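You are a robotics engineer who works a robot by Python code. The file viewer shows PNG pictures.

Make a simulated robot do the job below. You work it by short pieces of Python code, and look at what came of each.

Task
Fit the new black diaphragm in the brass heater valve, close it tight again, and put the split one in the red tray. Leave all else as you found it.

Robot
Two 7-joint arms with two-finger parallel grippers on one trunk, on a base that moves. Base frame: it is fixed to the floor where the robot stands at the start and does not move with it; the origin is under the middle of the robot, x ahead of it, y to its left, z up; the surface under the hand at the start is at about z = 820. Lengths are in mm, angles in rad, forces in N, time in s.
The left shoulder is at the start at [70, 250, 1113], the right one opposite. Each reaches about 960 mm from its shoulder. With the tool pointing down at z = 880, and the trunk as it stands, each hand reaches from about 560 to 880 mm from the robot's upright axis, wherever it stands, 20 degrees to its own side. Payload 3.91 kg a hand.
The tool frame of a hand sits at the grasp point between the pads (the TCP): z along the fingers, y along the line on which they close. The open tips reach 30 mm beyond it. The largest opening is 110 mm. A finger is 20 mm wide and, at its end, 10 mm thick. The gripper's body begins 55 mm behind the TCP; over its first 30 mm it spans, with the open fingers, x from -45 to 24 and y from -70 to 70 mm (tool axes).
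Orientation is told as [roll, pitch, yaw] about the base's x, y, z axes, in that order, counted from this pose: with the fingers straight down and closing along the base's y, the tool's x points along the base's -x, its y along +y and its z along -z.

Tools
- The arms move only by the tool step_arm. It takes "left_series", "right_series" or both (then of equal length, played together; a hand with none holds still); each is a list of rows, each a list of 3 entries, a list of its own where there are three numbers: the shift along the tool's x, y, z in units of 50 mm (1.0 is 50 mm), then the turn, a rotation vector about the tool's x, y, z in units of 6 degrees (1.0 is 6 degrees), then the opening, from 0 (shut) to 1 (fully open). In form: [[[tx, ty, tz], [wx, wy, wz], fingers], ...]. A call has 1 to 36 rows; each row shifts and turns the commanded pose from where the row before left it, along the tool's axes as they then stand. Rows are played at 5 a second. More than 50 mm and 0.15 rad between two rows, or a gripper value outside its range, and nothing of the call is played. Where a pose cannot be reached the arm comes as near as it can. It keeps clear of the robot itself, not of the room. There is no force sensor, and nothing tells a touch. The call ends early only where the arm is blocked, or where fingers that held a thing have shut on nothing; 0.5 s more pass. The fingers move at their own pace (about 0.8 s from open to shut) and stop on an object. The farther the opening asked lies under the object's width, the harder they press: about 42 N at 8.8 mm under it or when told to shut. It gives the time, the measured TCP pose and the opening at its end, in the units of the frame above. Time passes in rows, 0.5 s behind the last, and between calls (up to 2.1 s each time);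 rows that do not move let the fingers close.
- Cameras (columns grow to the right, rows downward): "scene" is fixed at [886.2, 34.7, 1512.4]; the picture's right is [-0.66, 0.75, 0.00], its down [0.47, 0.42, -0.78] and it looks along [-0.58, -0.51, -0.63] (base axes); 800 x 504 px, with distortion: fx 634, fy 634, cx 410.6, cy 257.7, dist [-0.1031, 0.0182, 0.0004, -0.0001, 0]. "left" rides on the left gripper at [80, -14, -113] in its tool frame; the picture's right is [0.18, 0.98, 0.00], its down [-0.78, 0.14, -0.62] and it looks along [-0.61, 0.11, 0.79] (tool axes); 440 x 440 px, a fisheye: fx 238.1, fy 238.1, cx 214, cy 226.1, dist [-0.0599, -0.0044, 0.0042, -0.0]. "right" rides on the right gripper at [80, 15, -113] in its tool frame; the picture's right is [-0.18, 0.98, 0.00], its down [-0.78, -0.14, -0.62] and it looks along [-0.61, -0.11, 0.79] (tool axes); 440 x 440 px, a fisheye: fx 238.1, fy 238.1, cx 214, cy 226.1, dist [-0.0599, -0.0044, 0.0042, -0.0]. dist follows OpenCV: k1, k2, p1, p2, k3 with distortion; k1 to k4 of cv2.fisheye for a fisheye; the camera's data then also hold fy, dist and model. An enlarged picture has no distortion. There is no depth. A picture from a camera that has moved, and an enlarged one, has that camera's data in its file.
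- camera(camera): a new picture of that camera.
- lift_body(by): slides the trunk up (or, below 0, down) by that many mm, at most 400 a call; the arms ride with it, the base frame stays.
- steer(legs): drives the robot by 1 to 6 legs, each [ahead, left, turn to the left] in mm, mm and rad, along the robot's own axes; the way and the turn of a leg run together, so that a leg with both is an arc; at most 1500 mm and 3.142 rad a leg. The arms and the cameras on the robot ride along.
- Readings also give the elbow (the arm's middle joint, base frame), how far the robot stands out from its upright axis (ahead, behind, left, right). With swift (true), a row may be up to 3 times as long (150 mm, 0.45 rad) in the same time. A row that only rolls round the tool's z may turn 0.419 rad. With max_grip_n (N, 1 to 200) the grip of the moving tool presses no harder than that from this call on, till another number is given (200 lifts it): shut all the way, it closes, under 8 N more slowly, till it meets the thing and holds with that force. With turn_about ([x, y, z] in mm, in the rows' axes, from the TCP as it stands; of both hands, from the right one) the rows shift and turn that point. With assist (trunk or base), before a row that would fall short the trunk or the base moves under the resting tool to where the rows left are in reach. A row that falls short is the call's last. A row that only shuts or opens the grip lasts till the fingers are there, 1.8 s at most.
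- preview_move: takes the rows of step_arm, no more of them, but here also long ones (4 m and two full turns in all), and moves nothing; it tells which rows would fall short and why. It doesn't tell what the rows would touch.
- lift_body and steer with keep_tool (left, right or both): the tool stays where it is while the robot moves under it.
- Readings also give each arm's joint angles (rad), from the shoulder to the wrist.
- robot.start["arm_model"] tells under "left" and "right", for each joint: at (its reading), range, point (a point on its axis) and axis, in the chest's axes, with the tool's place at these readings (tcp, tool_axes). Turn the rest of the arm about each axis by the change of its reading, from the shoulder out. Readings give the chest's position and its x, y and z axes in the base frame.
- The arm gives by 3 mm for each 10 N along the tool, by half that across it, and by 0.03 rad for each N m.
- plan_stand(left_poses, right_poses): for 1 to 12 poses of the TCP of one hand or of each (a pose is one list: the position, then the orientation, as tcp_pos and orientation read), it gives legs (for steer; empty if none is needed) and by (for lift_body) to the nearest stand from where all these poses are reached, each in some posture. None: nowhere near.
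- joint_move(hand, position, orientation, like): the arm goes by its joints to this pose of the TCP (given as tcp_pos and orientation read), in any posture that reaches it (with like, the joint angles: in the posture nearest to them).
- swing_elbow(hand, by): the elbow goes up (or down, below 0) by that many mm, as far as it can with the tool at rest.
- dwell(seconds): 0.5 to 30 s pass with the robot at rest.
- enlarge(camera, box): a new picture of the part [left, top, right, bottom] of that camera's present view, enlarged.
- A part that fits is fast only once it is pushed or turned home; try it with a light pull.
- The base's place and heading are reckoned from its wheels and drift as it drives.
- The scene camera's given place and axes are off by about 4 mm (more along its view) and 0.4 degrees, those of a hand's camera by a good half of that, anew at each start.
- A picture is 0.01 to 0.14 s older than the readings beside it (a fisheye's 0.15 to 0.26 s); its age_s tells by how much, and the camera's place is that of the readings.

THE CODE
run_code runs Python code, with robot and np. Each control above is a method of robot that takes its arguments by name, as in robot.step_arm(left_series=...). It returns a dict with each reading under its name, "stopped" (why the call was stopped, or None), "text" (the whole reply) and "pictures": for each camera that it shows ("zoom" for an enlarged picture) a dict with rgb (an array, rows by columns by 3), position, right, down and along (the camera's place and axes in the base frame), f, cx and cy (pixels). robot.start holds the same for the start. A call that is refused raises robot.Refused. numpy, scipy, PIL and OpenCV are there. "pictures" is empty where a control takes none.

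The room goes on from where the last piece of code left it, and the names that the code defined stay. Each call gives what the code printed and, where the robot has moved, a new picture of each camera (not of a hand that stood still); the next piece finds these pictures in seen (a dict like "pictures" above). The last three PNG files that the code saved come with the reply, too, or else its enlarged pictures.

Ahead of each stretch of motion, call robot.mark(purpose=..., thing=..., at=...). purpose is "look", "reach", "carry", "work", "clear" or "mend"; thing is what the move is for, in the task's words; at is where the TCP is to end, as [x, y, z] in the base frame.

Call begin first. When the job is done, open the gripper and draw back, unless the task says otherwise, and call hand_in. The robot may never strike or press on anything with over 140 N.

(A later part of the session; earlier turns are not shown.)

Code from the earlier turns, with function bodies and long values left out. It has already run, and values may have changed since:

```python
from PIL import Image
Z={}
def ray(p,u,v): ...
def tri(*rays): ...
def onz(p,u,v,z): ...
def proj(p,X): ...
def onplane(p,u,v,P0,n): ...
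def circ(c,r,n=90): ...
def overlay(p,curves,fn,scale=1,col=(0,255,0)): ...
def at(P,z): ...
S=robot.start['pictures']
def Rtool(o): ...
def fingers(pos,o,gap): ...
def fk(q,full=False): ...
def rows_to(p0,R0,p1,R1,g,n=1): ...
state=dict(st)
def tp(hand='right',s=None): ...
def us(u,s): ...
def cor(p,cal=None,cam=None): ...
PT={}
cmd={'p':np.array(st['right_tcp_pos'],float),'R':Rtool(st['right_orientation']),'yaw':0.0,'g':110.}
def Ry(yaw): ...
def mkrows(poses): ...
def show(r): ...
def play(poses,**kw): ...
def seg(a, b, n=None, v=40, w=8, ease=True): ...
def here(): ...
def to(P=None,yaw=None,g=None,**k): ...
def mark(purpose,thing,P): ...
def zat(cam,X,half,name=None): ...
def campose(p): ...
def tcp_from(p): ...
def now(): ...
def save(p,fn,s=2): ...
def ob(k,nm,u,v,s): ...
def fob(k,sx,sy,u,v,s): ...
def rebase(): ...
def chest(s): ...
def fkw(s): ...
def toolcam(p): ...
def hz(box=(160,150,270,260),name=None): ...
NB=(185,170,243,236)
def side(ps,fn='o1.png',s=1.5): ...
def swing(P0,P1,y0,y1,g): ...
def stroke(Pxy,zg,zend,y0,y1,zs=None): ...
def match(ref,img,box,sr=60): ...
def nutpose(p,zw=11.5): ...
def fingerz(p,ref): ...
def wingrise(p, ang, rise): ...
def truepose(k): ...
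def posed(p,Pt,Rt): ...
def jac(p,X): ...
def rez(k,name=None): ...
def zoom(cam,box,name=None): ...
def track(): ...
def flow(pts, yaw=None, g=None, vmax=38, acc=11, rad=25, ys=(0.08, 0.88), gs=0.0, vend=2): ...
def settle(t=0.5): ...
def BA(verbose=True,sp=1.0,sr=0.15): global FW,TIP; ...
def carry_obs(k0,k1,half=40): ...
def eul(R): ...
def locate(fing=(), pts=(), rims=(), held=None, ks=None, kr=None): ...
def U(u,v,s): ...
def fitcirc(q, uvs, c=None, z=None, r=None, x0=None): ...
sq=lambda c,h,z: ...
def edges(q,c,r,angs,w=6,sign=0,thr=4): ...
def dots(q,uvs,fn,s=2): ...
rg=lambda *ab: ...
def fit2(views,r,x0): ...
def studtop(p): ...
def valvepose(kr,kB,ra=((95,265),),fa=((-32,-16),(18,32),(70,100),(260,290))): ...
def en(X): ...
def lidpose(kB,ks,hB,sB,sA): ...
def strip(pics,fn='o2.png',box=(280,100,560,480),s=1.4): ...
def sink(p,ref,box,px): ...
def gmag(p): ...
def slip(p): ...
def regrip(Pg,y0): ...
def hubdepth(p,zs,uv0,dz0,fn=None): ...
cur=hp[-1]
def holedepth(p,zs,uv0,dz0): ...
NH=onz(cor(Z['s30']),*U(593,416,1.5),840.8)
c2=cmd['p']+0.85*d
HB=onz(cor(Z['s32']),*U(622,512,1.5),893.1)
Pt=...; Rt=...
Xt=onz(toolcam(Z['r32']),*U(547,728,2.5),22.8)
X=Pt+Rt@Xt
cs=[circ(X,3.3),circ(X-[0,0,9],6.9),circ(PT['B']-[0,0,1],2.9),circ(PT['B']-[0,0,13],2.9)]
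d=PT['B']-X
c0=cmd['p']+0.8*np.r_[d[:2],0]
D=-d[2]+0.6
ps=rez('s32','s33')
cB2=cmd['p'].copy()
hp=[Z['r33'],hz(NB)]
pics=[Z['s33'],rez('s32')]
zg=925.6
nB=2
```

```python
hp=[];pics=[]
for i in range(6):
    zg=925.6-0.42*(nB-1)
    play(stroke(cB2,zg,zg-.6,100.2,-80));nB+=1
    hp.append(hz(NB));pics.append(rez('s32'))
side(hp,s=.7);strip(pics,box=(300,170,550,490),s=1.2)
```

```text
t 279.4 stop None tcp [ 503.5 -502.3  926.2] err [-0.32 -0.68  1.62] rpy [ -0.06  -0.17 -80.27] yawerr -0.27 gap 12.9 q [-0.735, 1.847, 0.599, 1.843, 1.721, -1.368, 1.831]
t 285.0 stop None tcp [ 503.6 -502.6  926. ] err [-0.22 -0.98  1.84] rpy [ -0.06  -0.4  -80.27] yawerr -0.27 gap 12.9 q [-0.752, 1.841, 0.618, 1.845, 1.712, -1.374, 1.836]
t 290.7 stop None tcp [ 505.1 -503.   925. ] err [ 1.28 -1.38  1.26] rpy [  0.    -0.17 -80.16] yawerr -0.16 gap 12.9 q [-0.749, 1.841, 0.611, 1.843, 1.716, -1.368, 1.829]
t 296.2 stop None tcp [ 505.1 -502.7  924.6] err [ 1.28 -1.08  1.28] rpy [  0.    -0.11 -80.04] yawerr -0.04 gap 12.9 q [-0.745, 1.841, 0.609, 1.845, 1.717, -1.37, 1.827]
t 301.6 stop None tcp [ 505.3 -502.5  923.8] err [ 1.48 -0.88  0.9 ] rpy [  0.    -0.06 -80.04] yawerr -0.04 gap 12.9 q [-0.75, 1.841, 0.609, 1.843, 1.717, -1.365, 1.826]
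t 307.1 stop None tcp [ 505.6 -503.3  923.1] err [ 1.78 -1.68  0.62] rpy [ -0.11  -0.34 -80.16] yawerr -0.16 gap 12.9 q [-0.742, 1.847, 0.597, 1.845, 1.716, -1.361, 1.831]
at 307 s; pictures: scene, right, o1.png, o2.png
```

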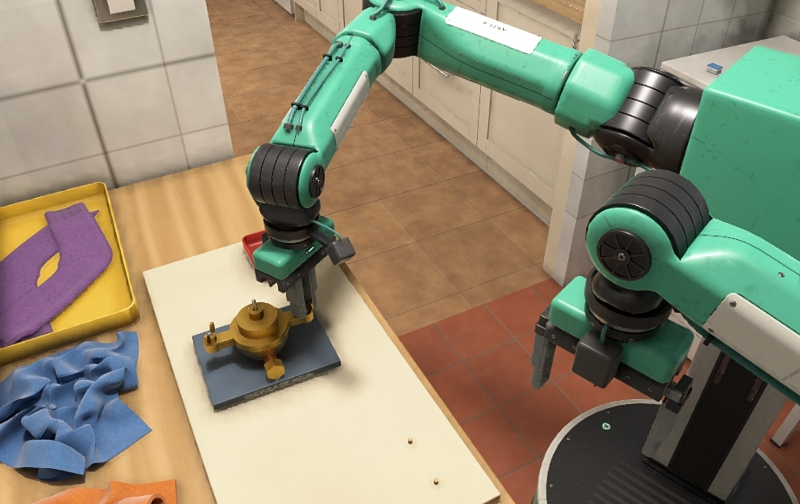

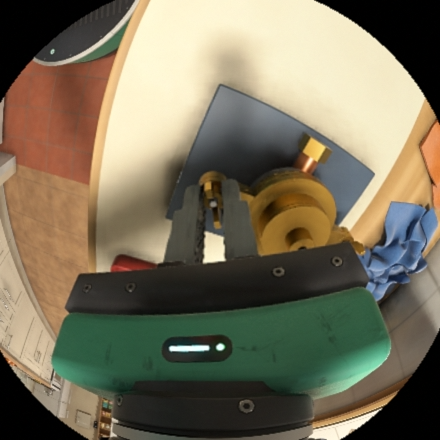

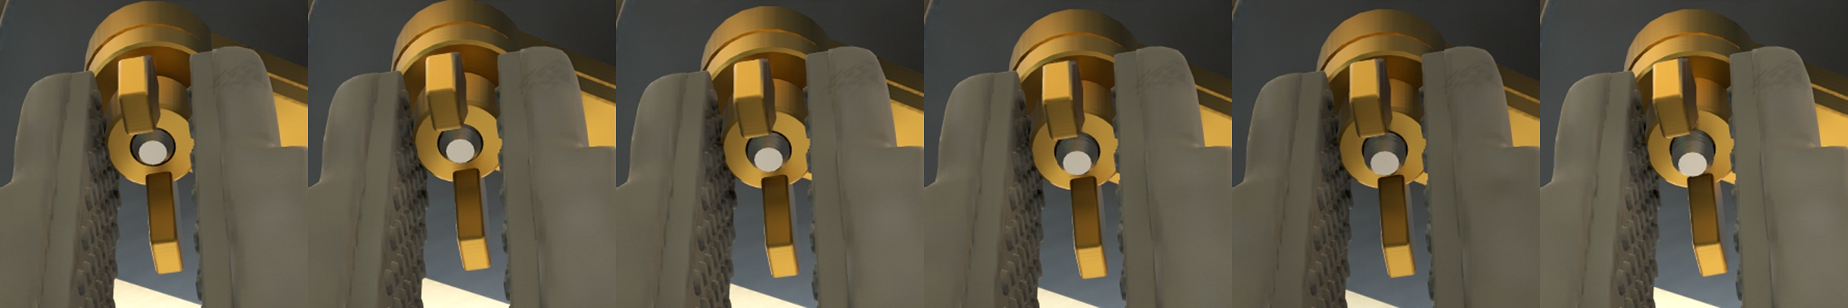

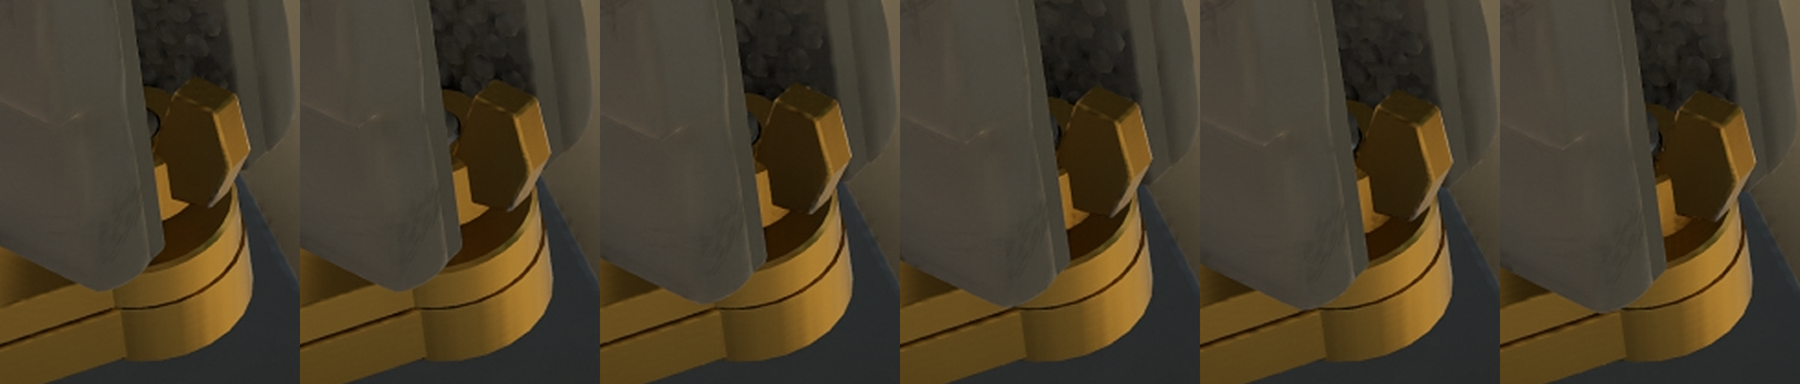

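```python
print([slip(p) for p in hp[-3:]],[holedepth(p,19,(218,v),dz) for p,v,dz in zip(hp[-3:],(231,232,235),(3,3.5,4))])
hp=[hp[-1]];pics=[pics[-1]]
for y in(-95,-110,-120):
    play(to(yaw=y,n=2)+[(cmd['p'],y,0)]);hp.append(hz(NB));pics.append(rez('s32'));now();print(y,slip(hp[-1]),holedepth(hp[-1],19,(218,235),4))
    if state['right_finger_gap']>13.6:break
side(hp,s=1);strip(pics,box=(280,150,560,490),s=1.4)
```

```text
[[0.76, 2.2, -1.7], [0.76, 2.2, -1.6], [0.71, 4.8, -1.4]] [[3.067, 3.339, -0.016], [3.57, 3.332, -0.002], [4.095, 3.364, -0.015]]
t 307.9 stop None tcp [ 505.7 -502.8  923.1] err [ 1.88 -1.18  0.62] rpy [ -0.11  -0.23 -95.23] yawerr -0.23 gap 12.8 q [-0.752, 1.843, 0.613, 1.841, 1.719, -1.368, 2.093]
now [ 504.68 -501.41  924.35] err [0.86 0.22 1.87] rpy [  0.04  -0.19 -95.4 ] gap 12.8
-95 [0.52, 9.2, -1.7] [4.138, 3.365, -0.006]
t 308.7 stop None tcp [ 505.6 -503.1  923.1] err [ 1.78 -1.48  0.62] rpy [   0.06    0.06 -109.78] yawerr 0.22 gap 12.0 q [-0.738, 1.847, 0.595, 1.843, 1.721, -1.36, 2.346]
now [ 503.4  -501.32  923.43] err [-0.42  0.3   0.95] rpy [   0.23   -0.13 -109.9 ] gap 12.0
-110 [0.26, 4.8, -1.4] [4.149, 3.358, -0.032]
t 309.4 stop None tcp [ 505.7 -503.1  923.1] err [ 1.88 -1.48  0.62] rpy [   0.     -0.06 -119.63] yawerr 0.37 gap 12.0 q [-0.73, 1.85, 0.581, 1.843, 1.724, -1.356, 2.515]
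now [ 504.4  -500.99  924.47] err [0.58 0.63 1.99] rpy [   0.28   -0.24 -119.77] gap 12.0
-120 [0.19, -8.2, 1.7] [4.23, 3.35, -0.047]
at 309 s; pictures: scene, right, o1.png, o2.png
```

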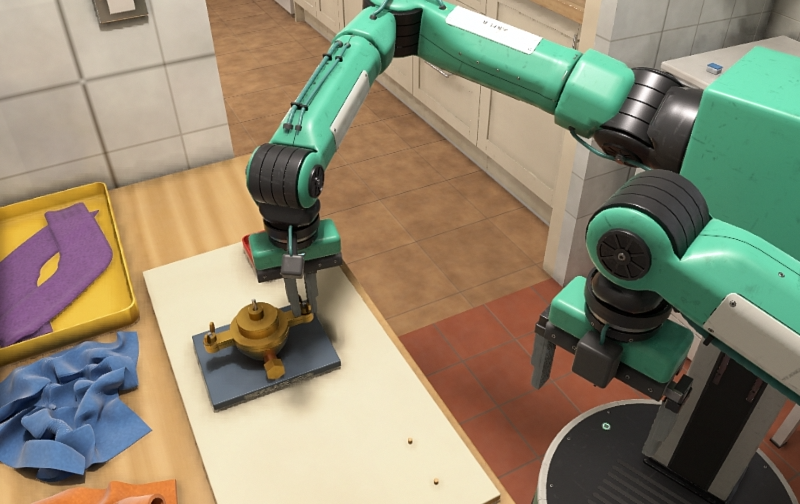

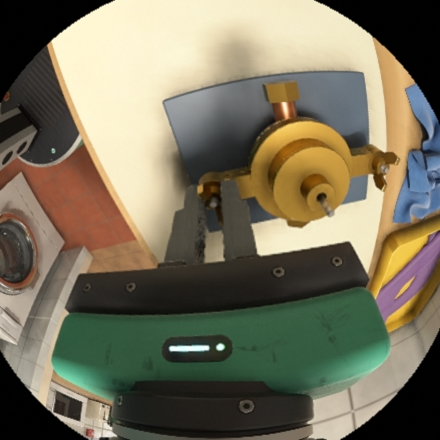

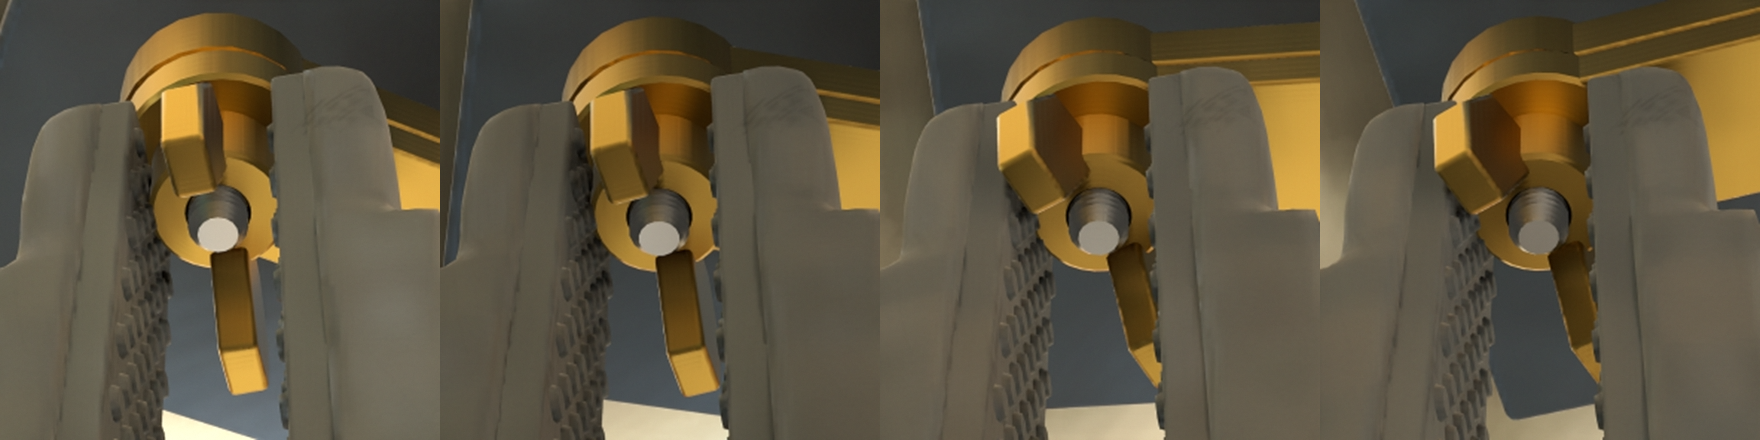

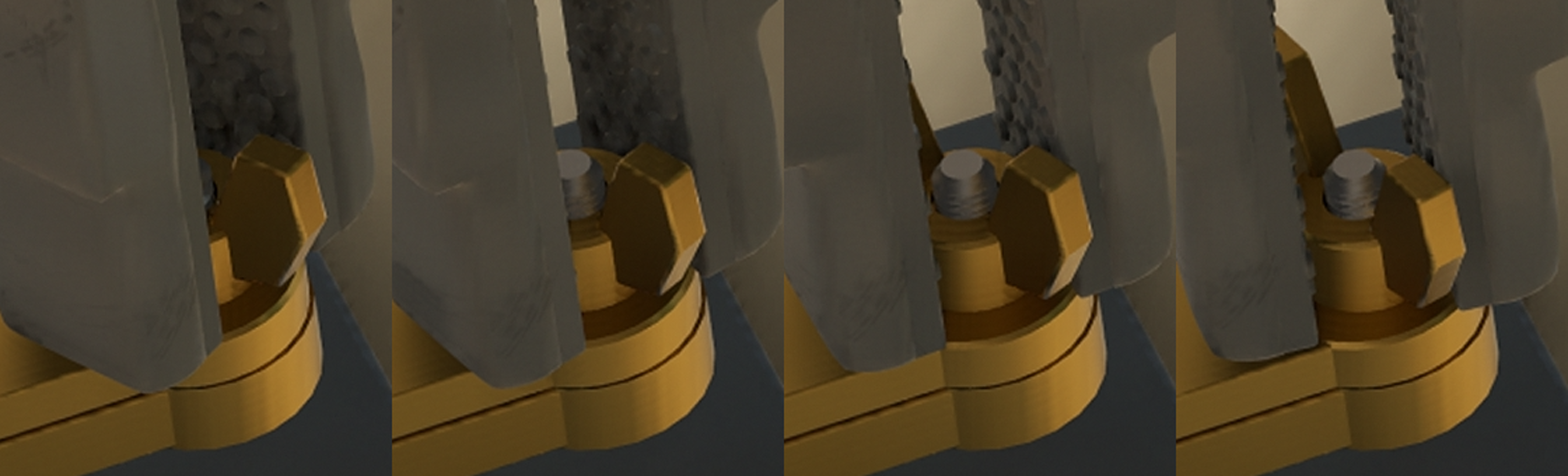

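```python
play(to(yaw=-131,n=3)+[(cmd['p'],-131,0)]);hp.append(hz(NB));pics.append(rez('s32'));now();print(holedepth(hp[-1],19,(218,235),4))
side([hp[-2],hp[-1],cur],s=1.2);strip(pics[-2:],box=(280,120,560,490),s=1.8)
```

```text
t 310.2 stop None tcp [ 505.7 -503.1  923.1] err [ 1.88 -1.48  0.62] rpy [   0.     -0.23 -130.23] yawerr 0.77 gap 12.0 q [-0.719, 1.857, 0.567, 1.841, 1.728, -1.351, 2.702]
now [ 504.26 -501.31  924.1 ] err [0.44 0.31 1.62] rpy [   0.24   -0.19 -130.38] gap 12.0
[4.241, 3.369, -0.027]
at 310 s; pictures: scene, right, o1.png, o2.png
```

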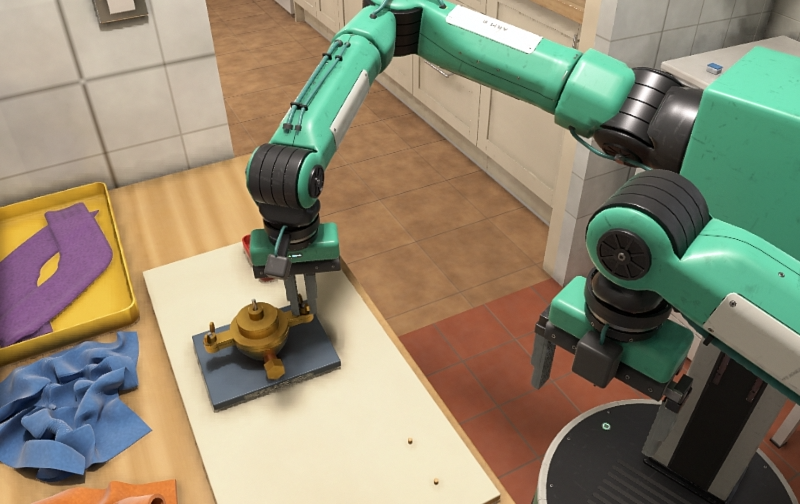

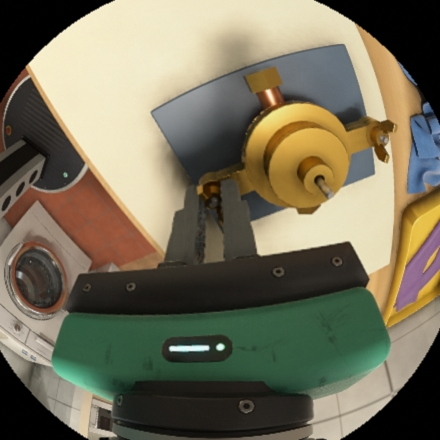

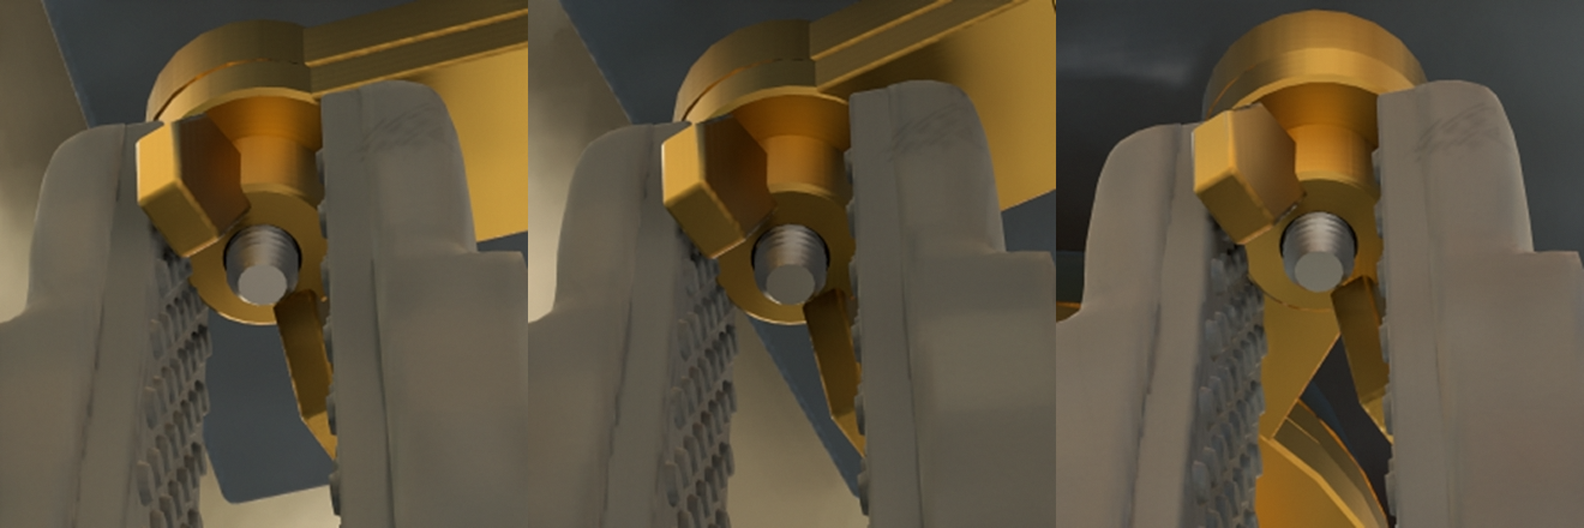

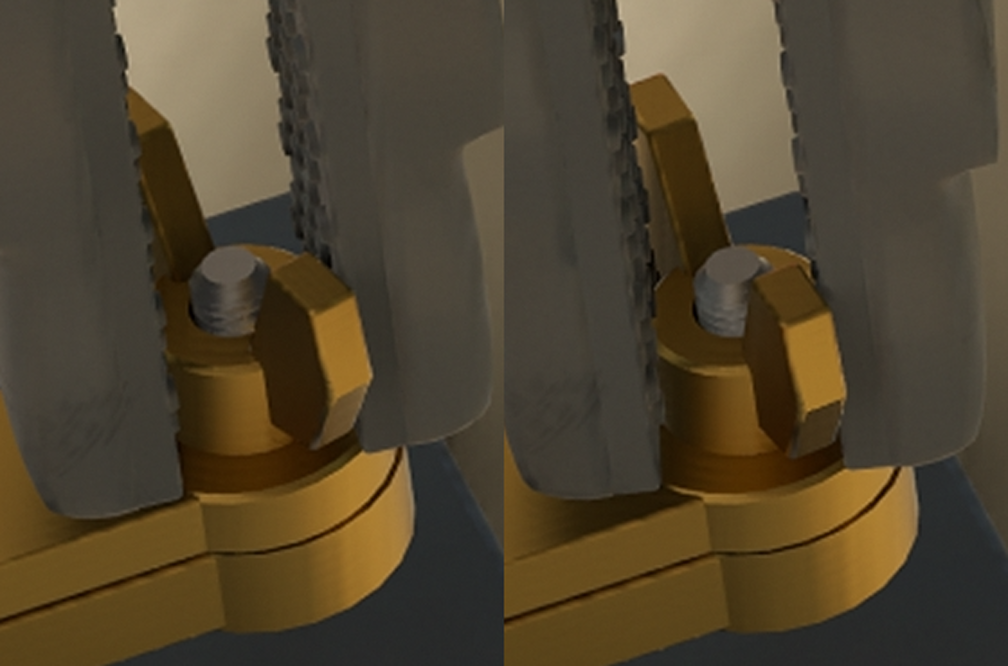

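```python
c0=cmd['p'].copy();END=np.array([465,-500,1100.])
mark('clear','near wing nut',END)
play([(c0,-131,34)])
play(flow([at(c0,1000),END],g=110,gs=0.5,rad=30));settle(1.0)
p=zoom('scene',[215,290,305,370]);Image.fromarray(np.vstack([Z['sC']['rgb'],p['rgb']])).resize((1200,1518),Image.BICUBIC).save('o1.png')
save(rez('sT'),'o2.png',1)
q=robot.camera(camera='scene')['pictures']['scene'];Image.fromarray(np.hstack([S['scene']['rgb'][140:,:520],q['rgb'][140:,:520]])).resize((1560,546),Image.BICUBIC).save('o3.png')
```

```text
t 310.8 stop None tcp [ 504.9 -501.7  923.2] err [ 1.08 -0.08  0.72] rpy [   0.06   -0.17 -130.86] yawerr 0.14 gap 34.0 q [-0.721, 1.857, 0.567, 1.84, 1.73, -1.351, 2.71]
t 313.1 stop None tcp [ 466.1 -499.3 1100. ] err [1.1 0.7 0. ] rpy [   0.06    0.11 -130.98] yawerr 0.02 gap 109.6 q [-0.407, 1.817, 0.716, 1.85, 1.873, -1.778, 2.73]
t 314.1 stop None tcp [ 466.1 -499.2 1099.8] err [ 1.1  0.8 -0.2] rpy [   0.06    0.11 -130.98] yawerr 0.02 gap 109.6 q [-0.407, 1.819, 0.714, 1.85, 1.873, -1.778, 2.73]
now [ 465.53 -498.48 1100.77] err [0.53 1.52 0.77] rpy [   0.23   -0.02 -130.98] gap 109.6
at 314 s; pictures: scene, right, o1.png, o2.png, o3.png
```

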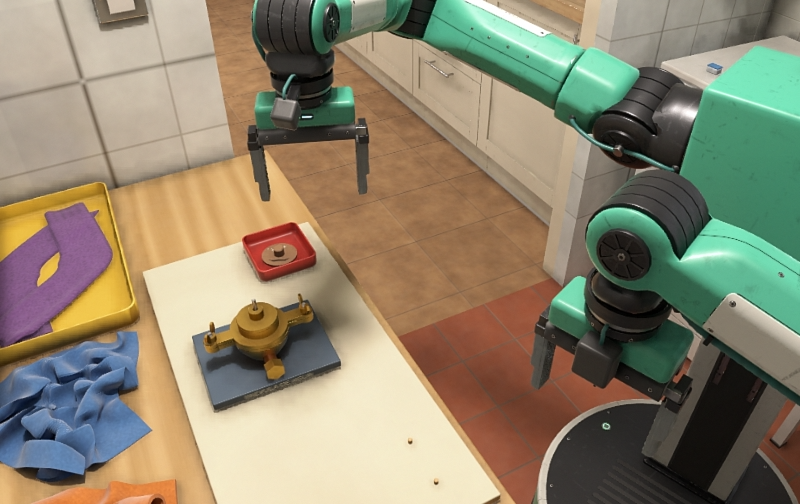

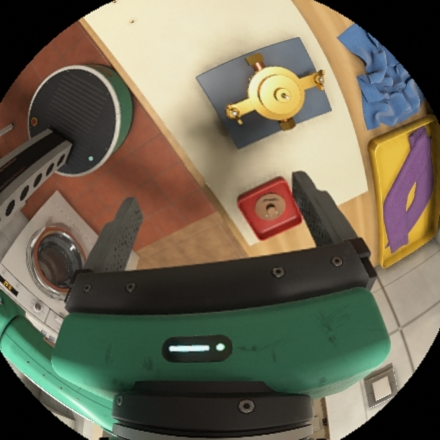

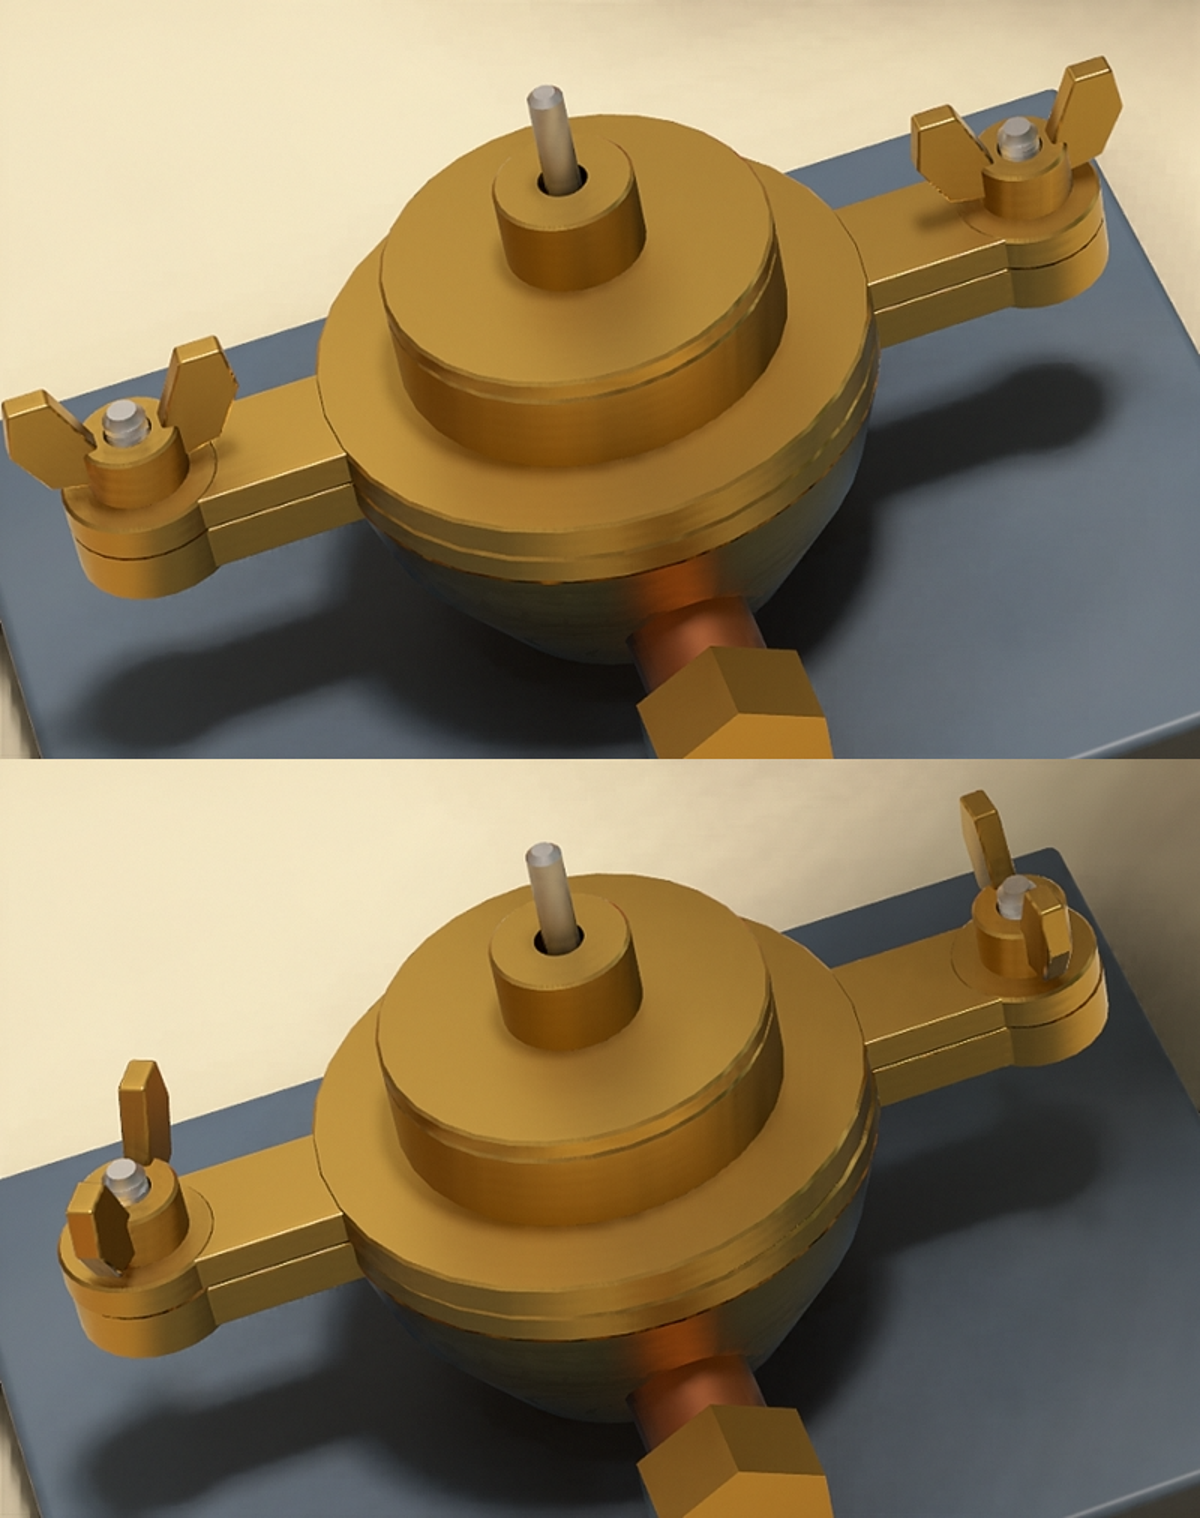

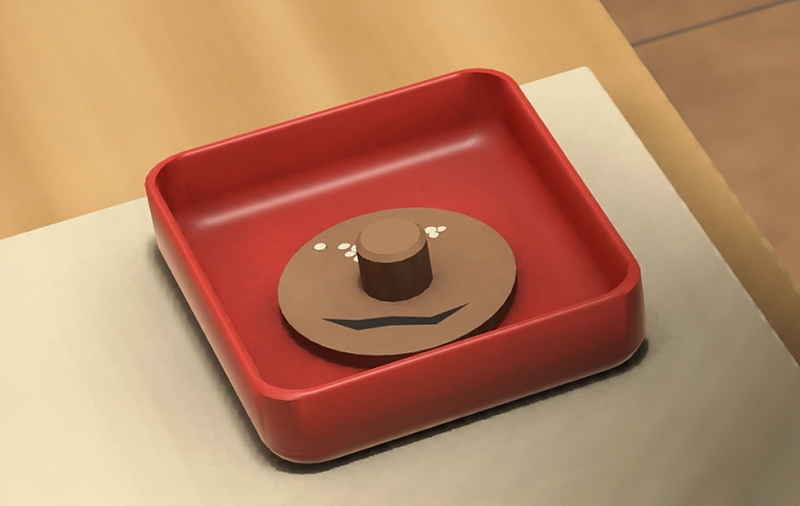

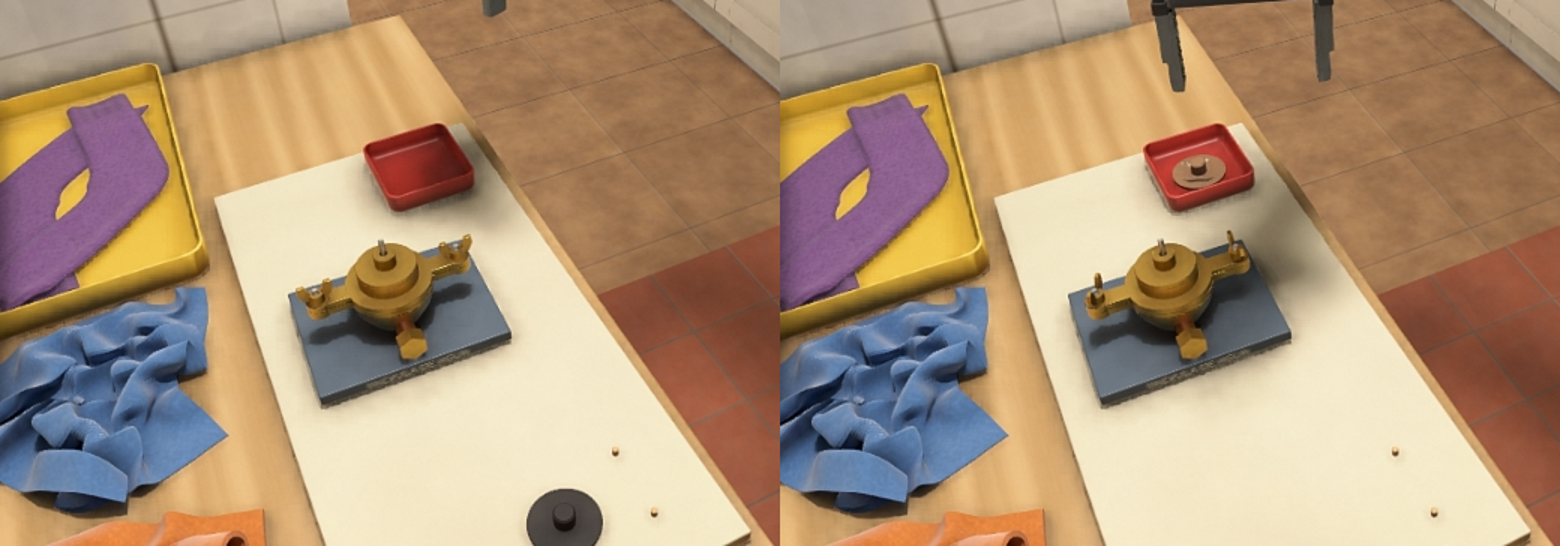

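Request:
hand_in()

```text
Handed in.
```

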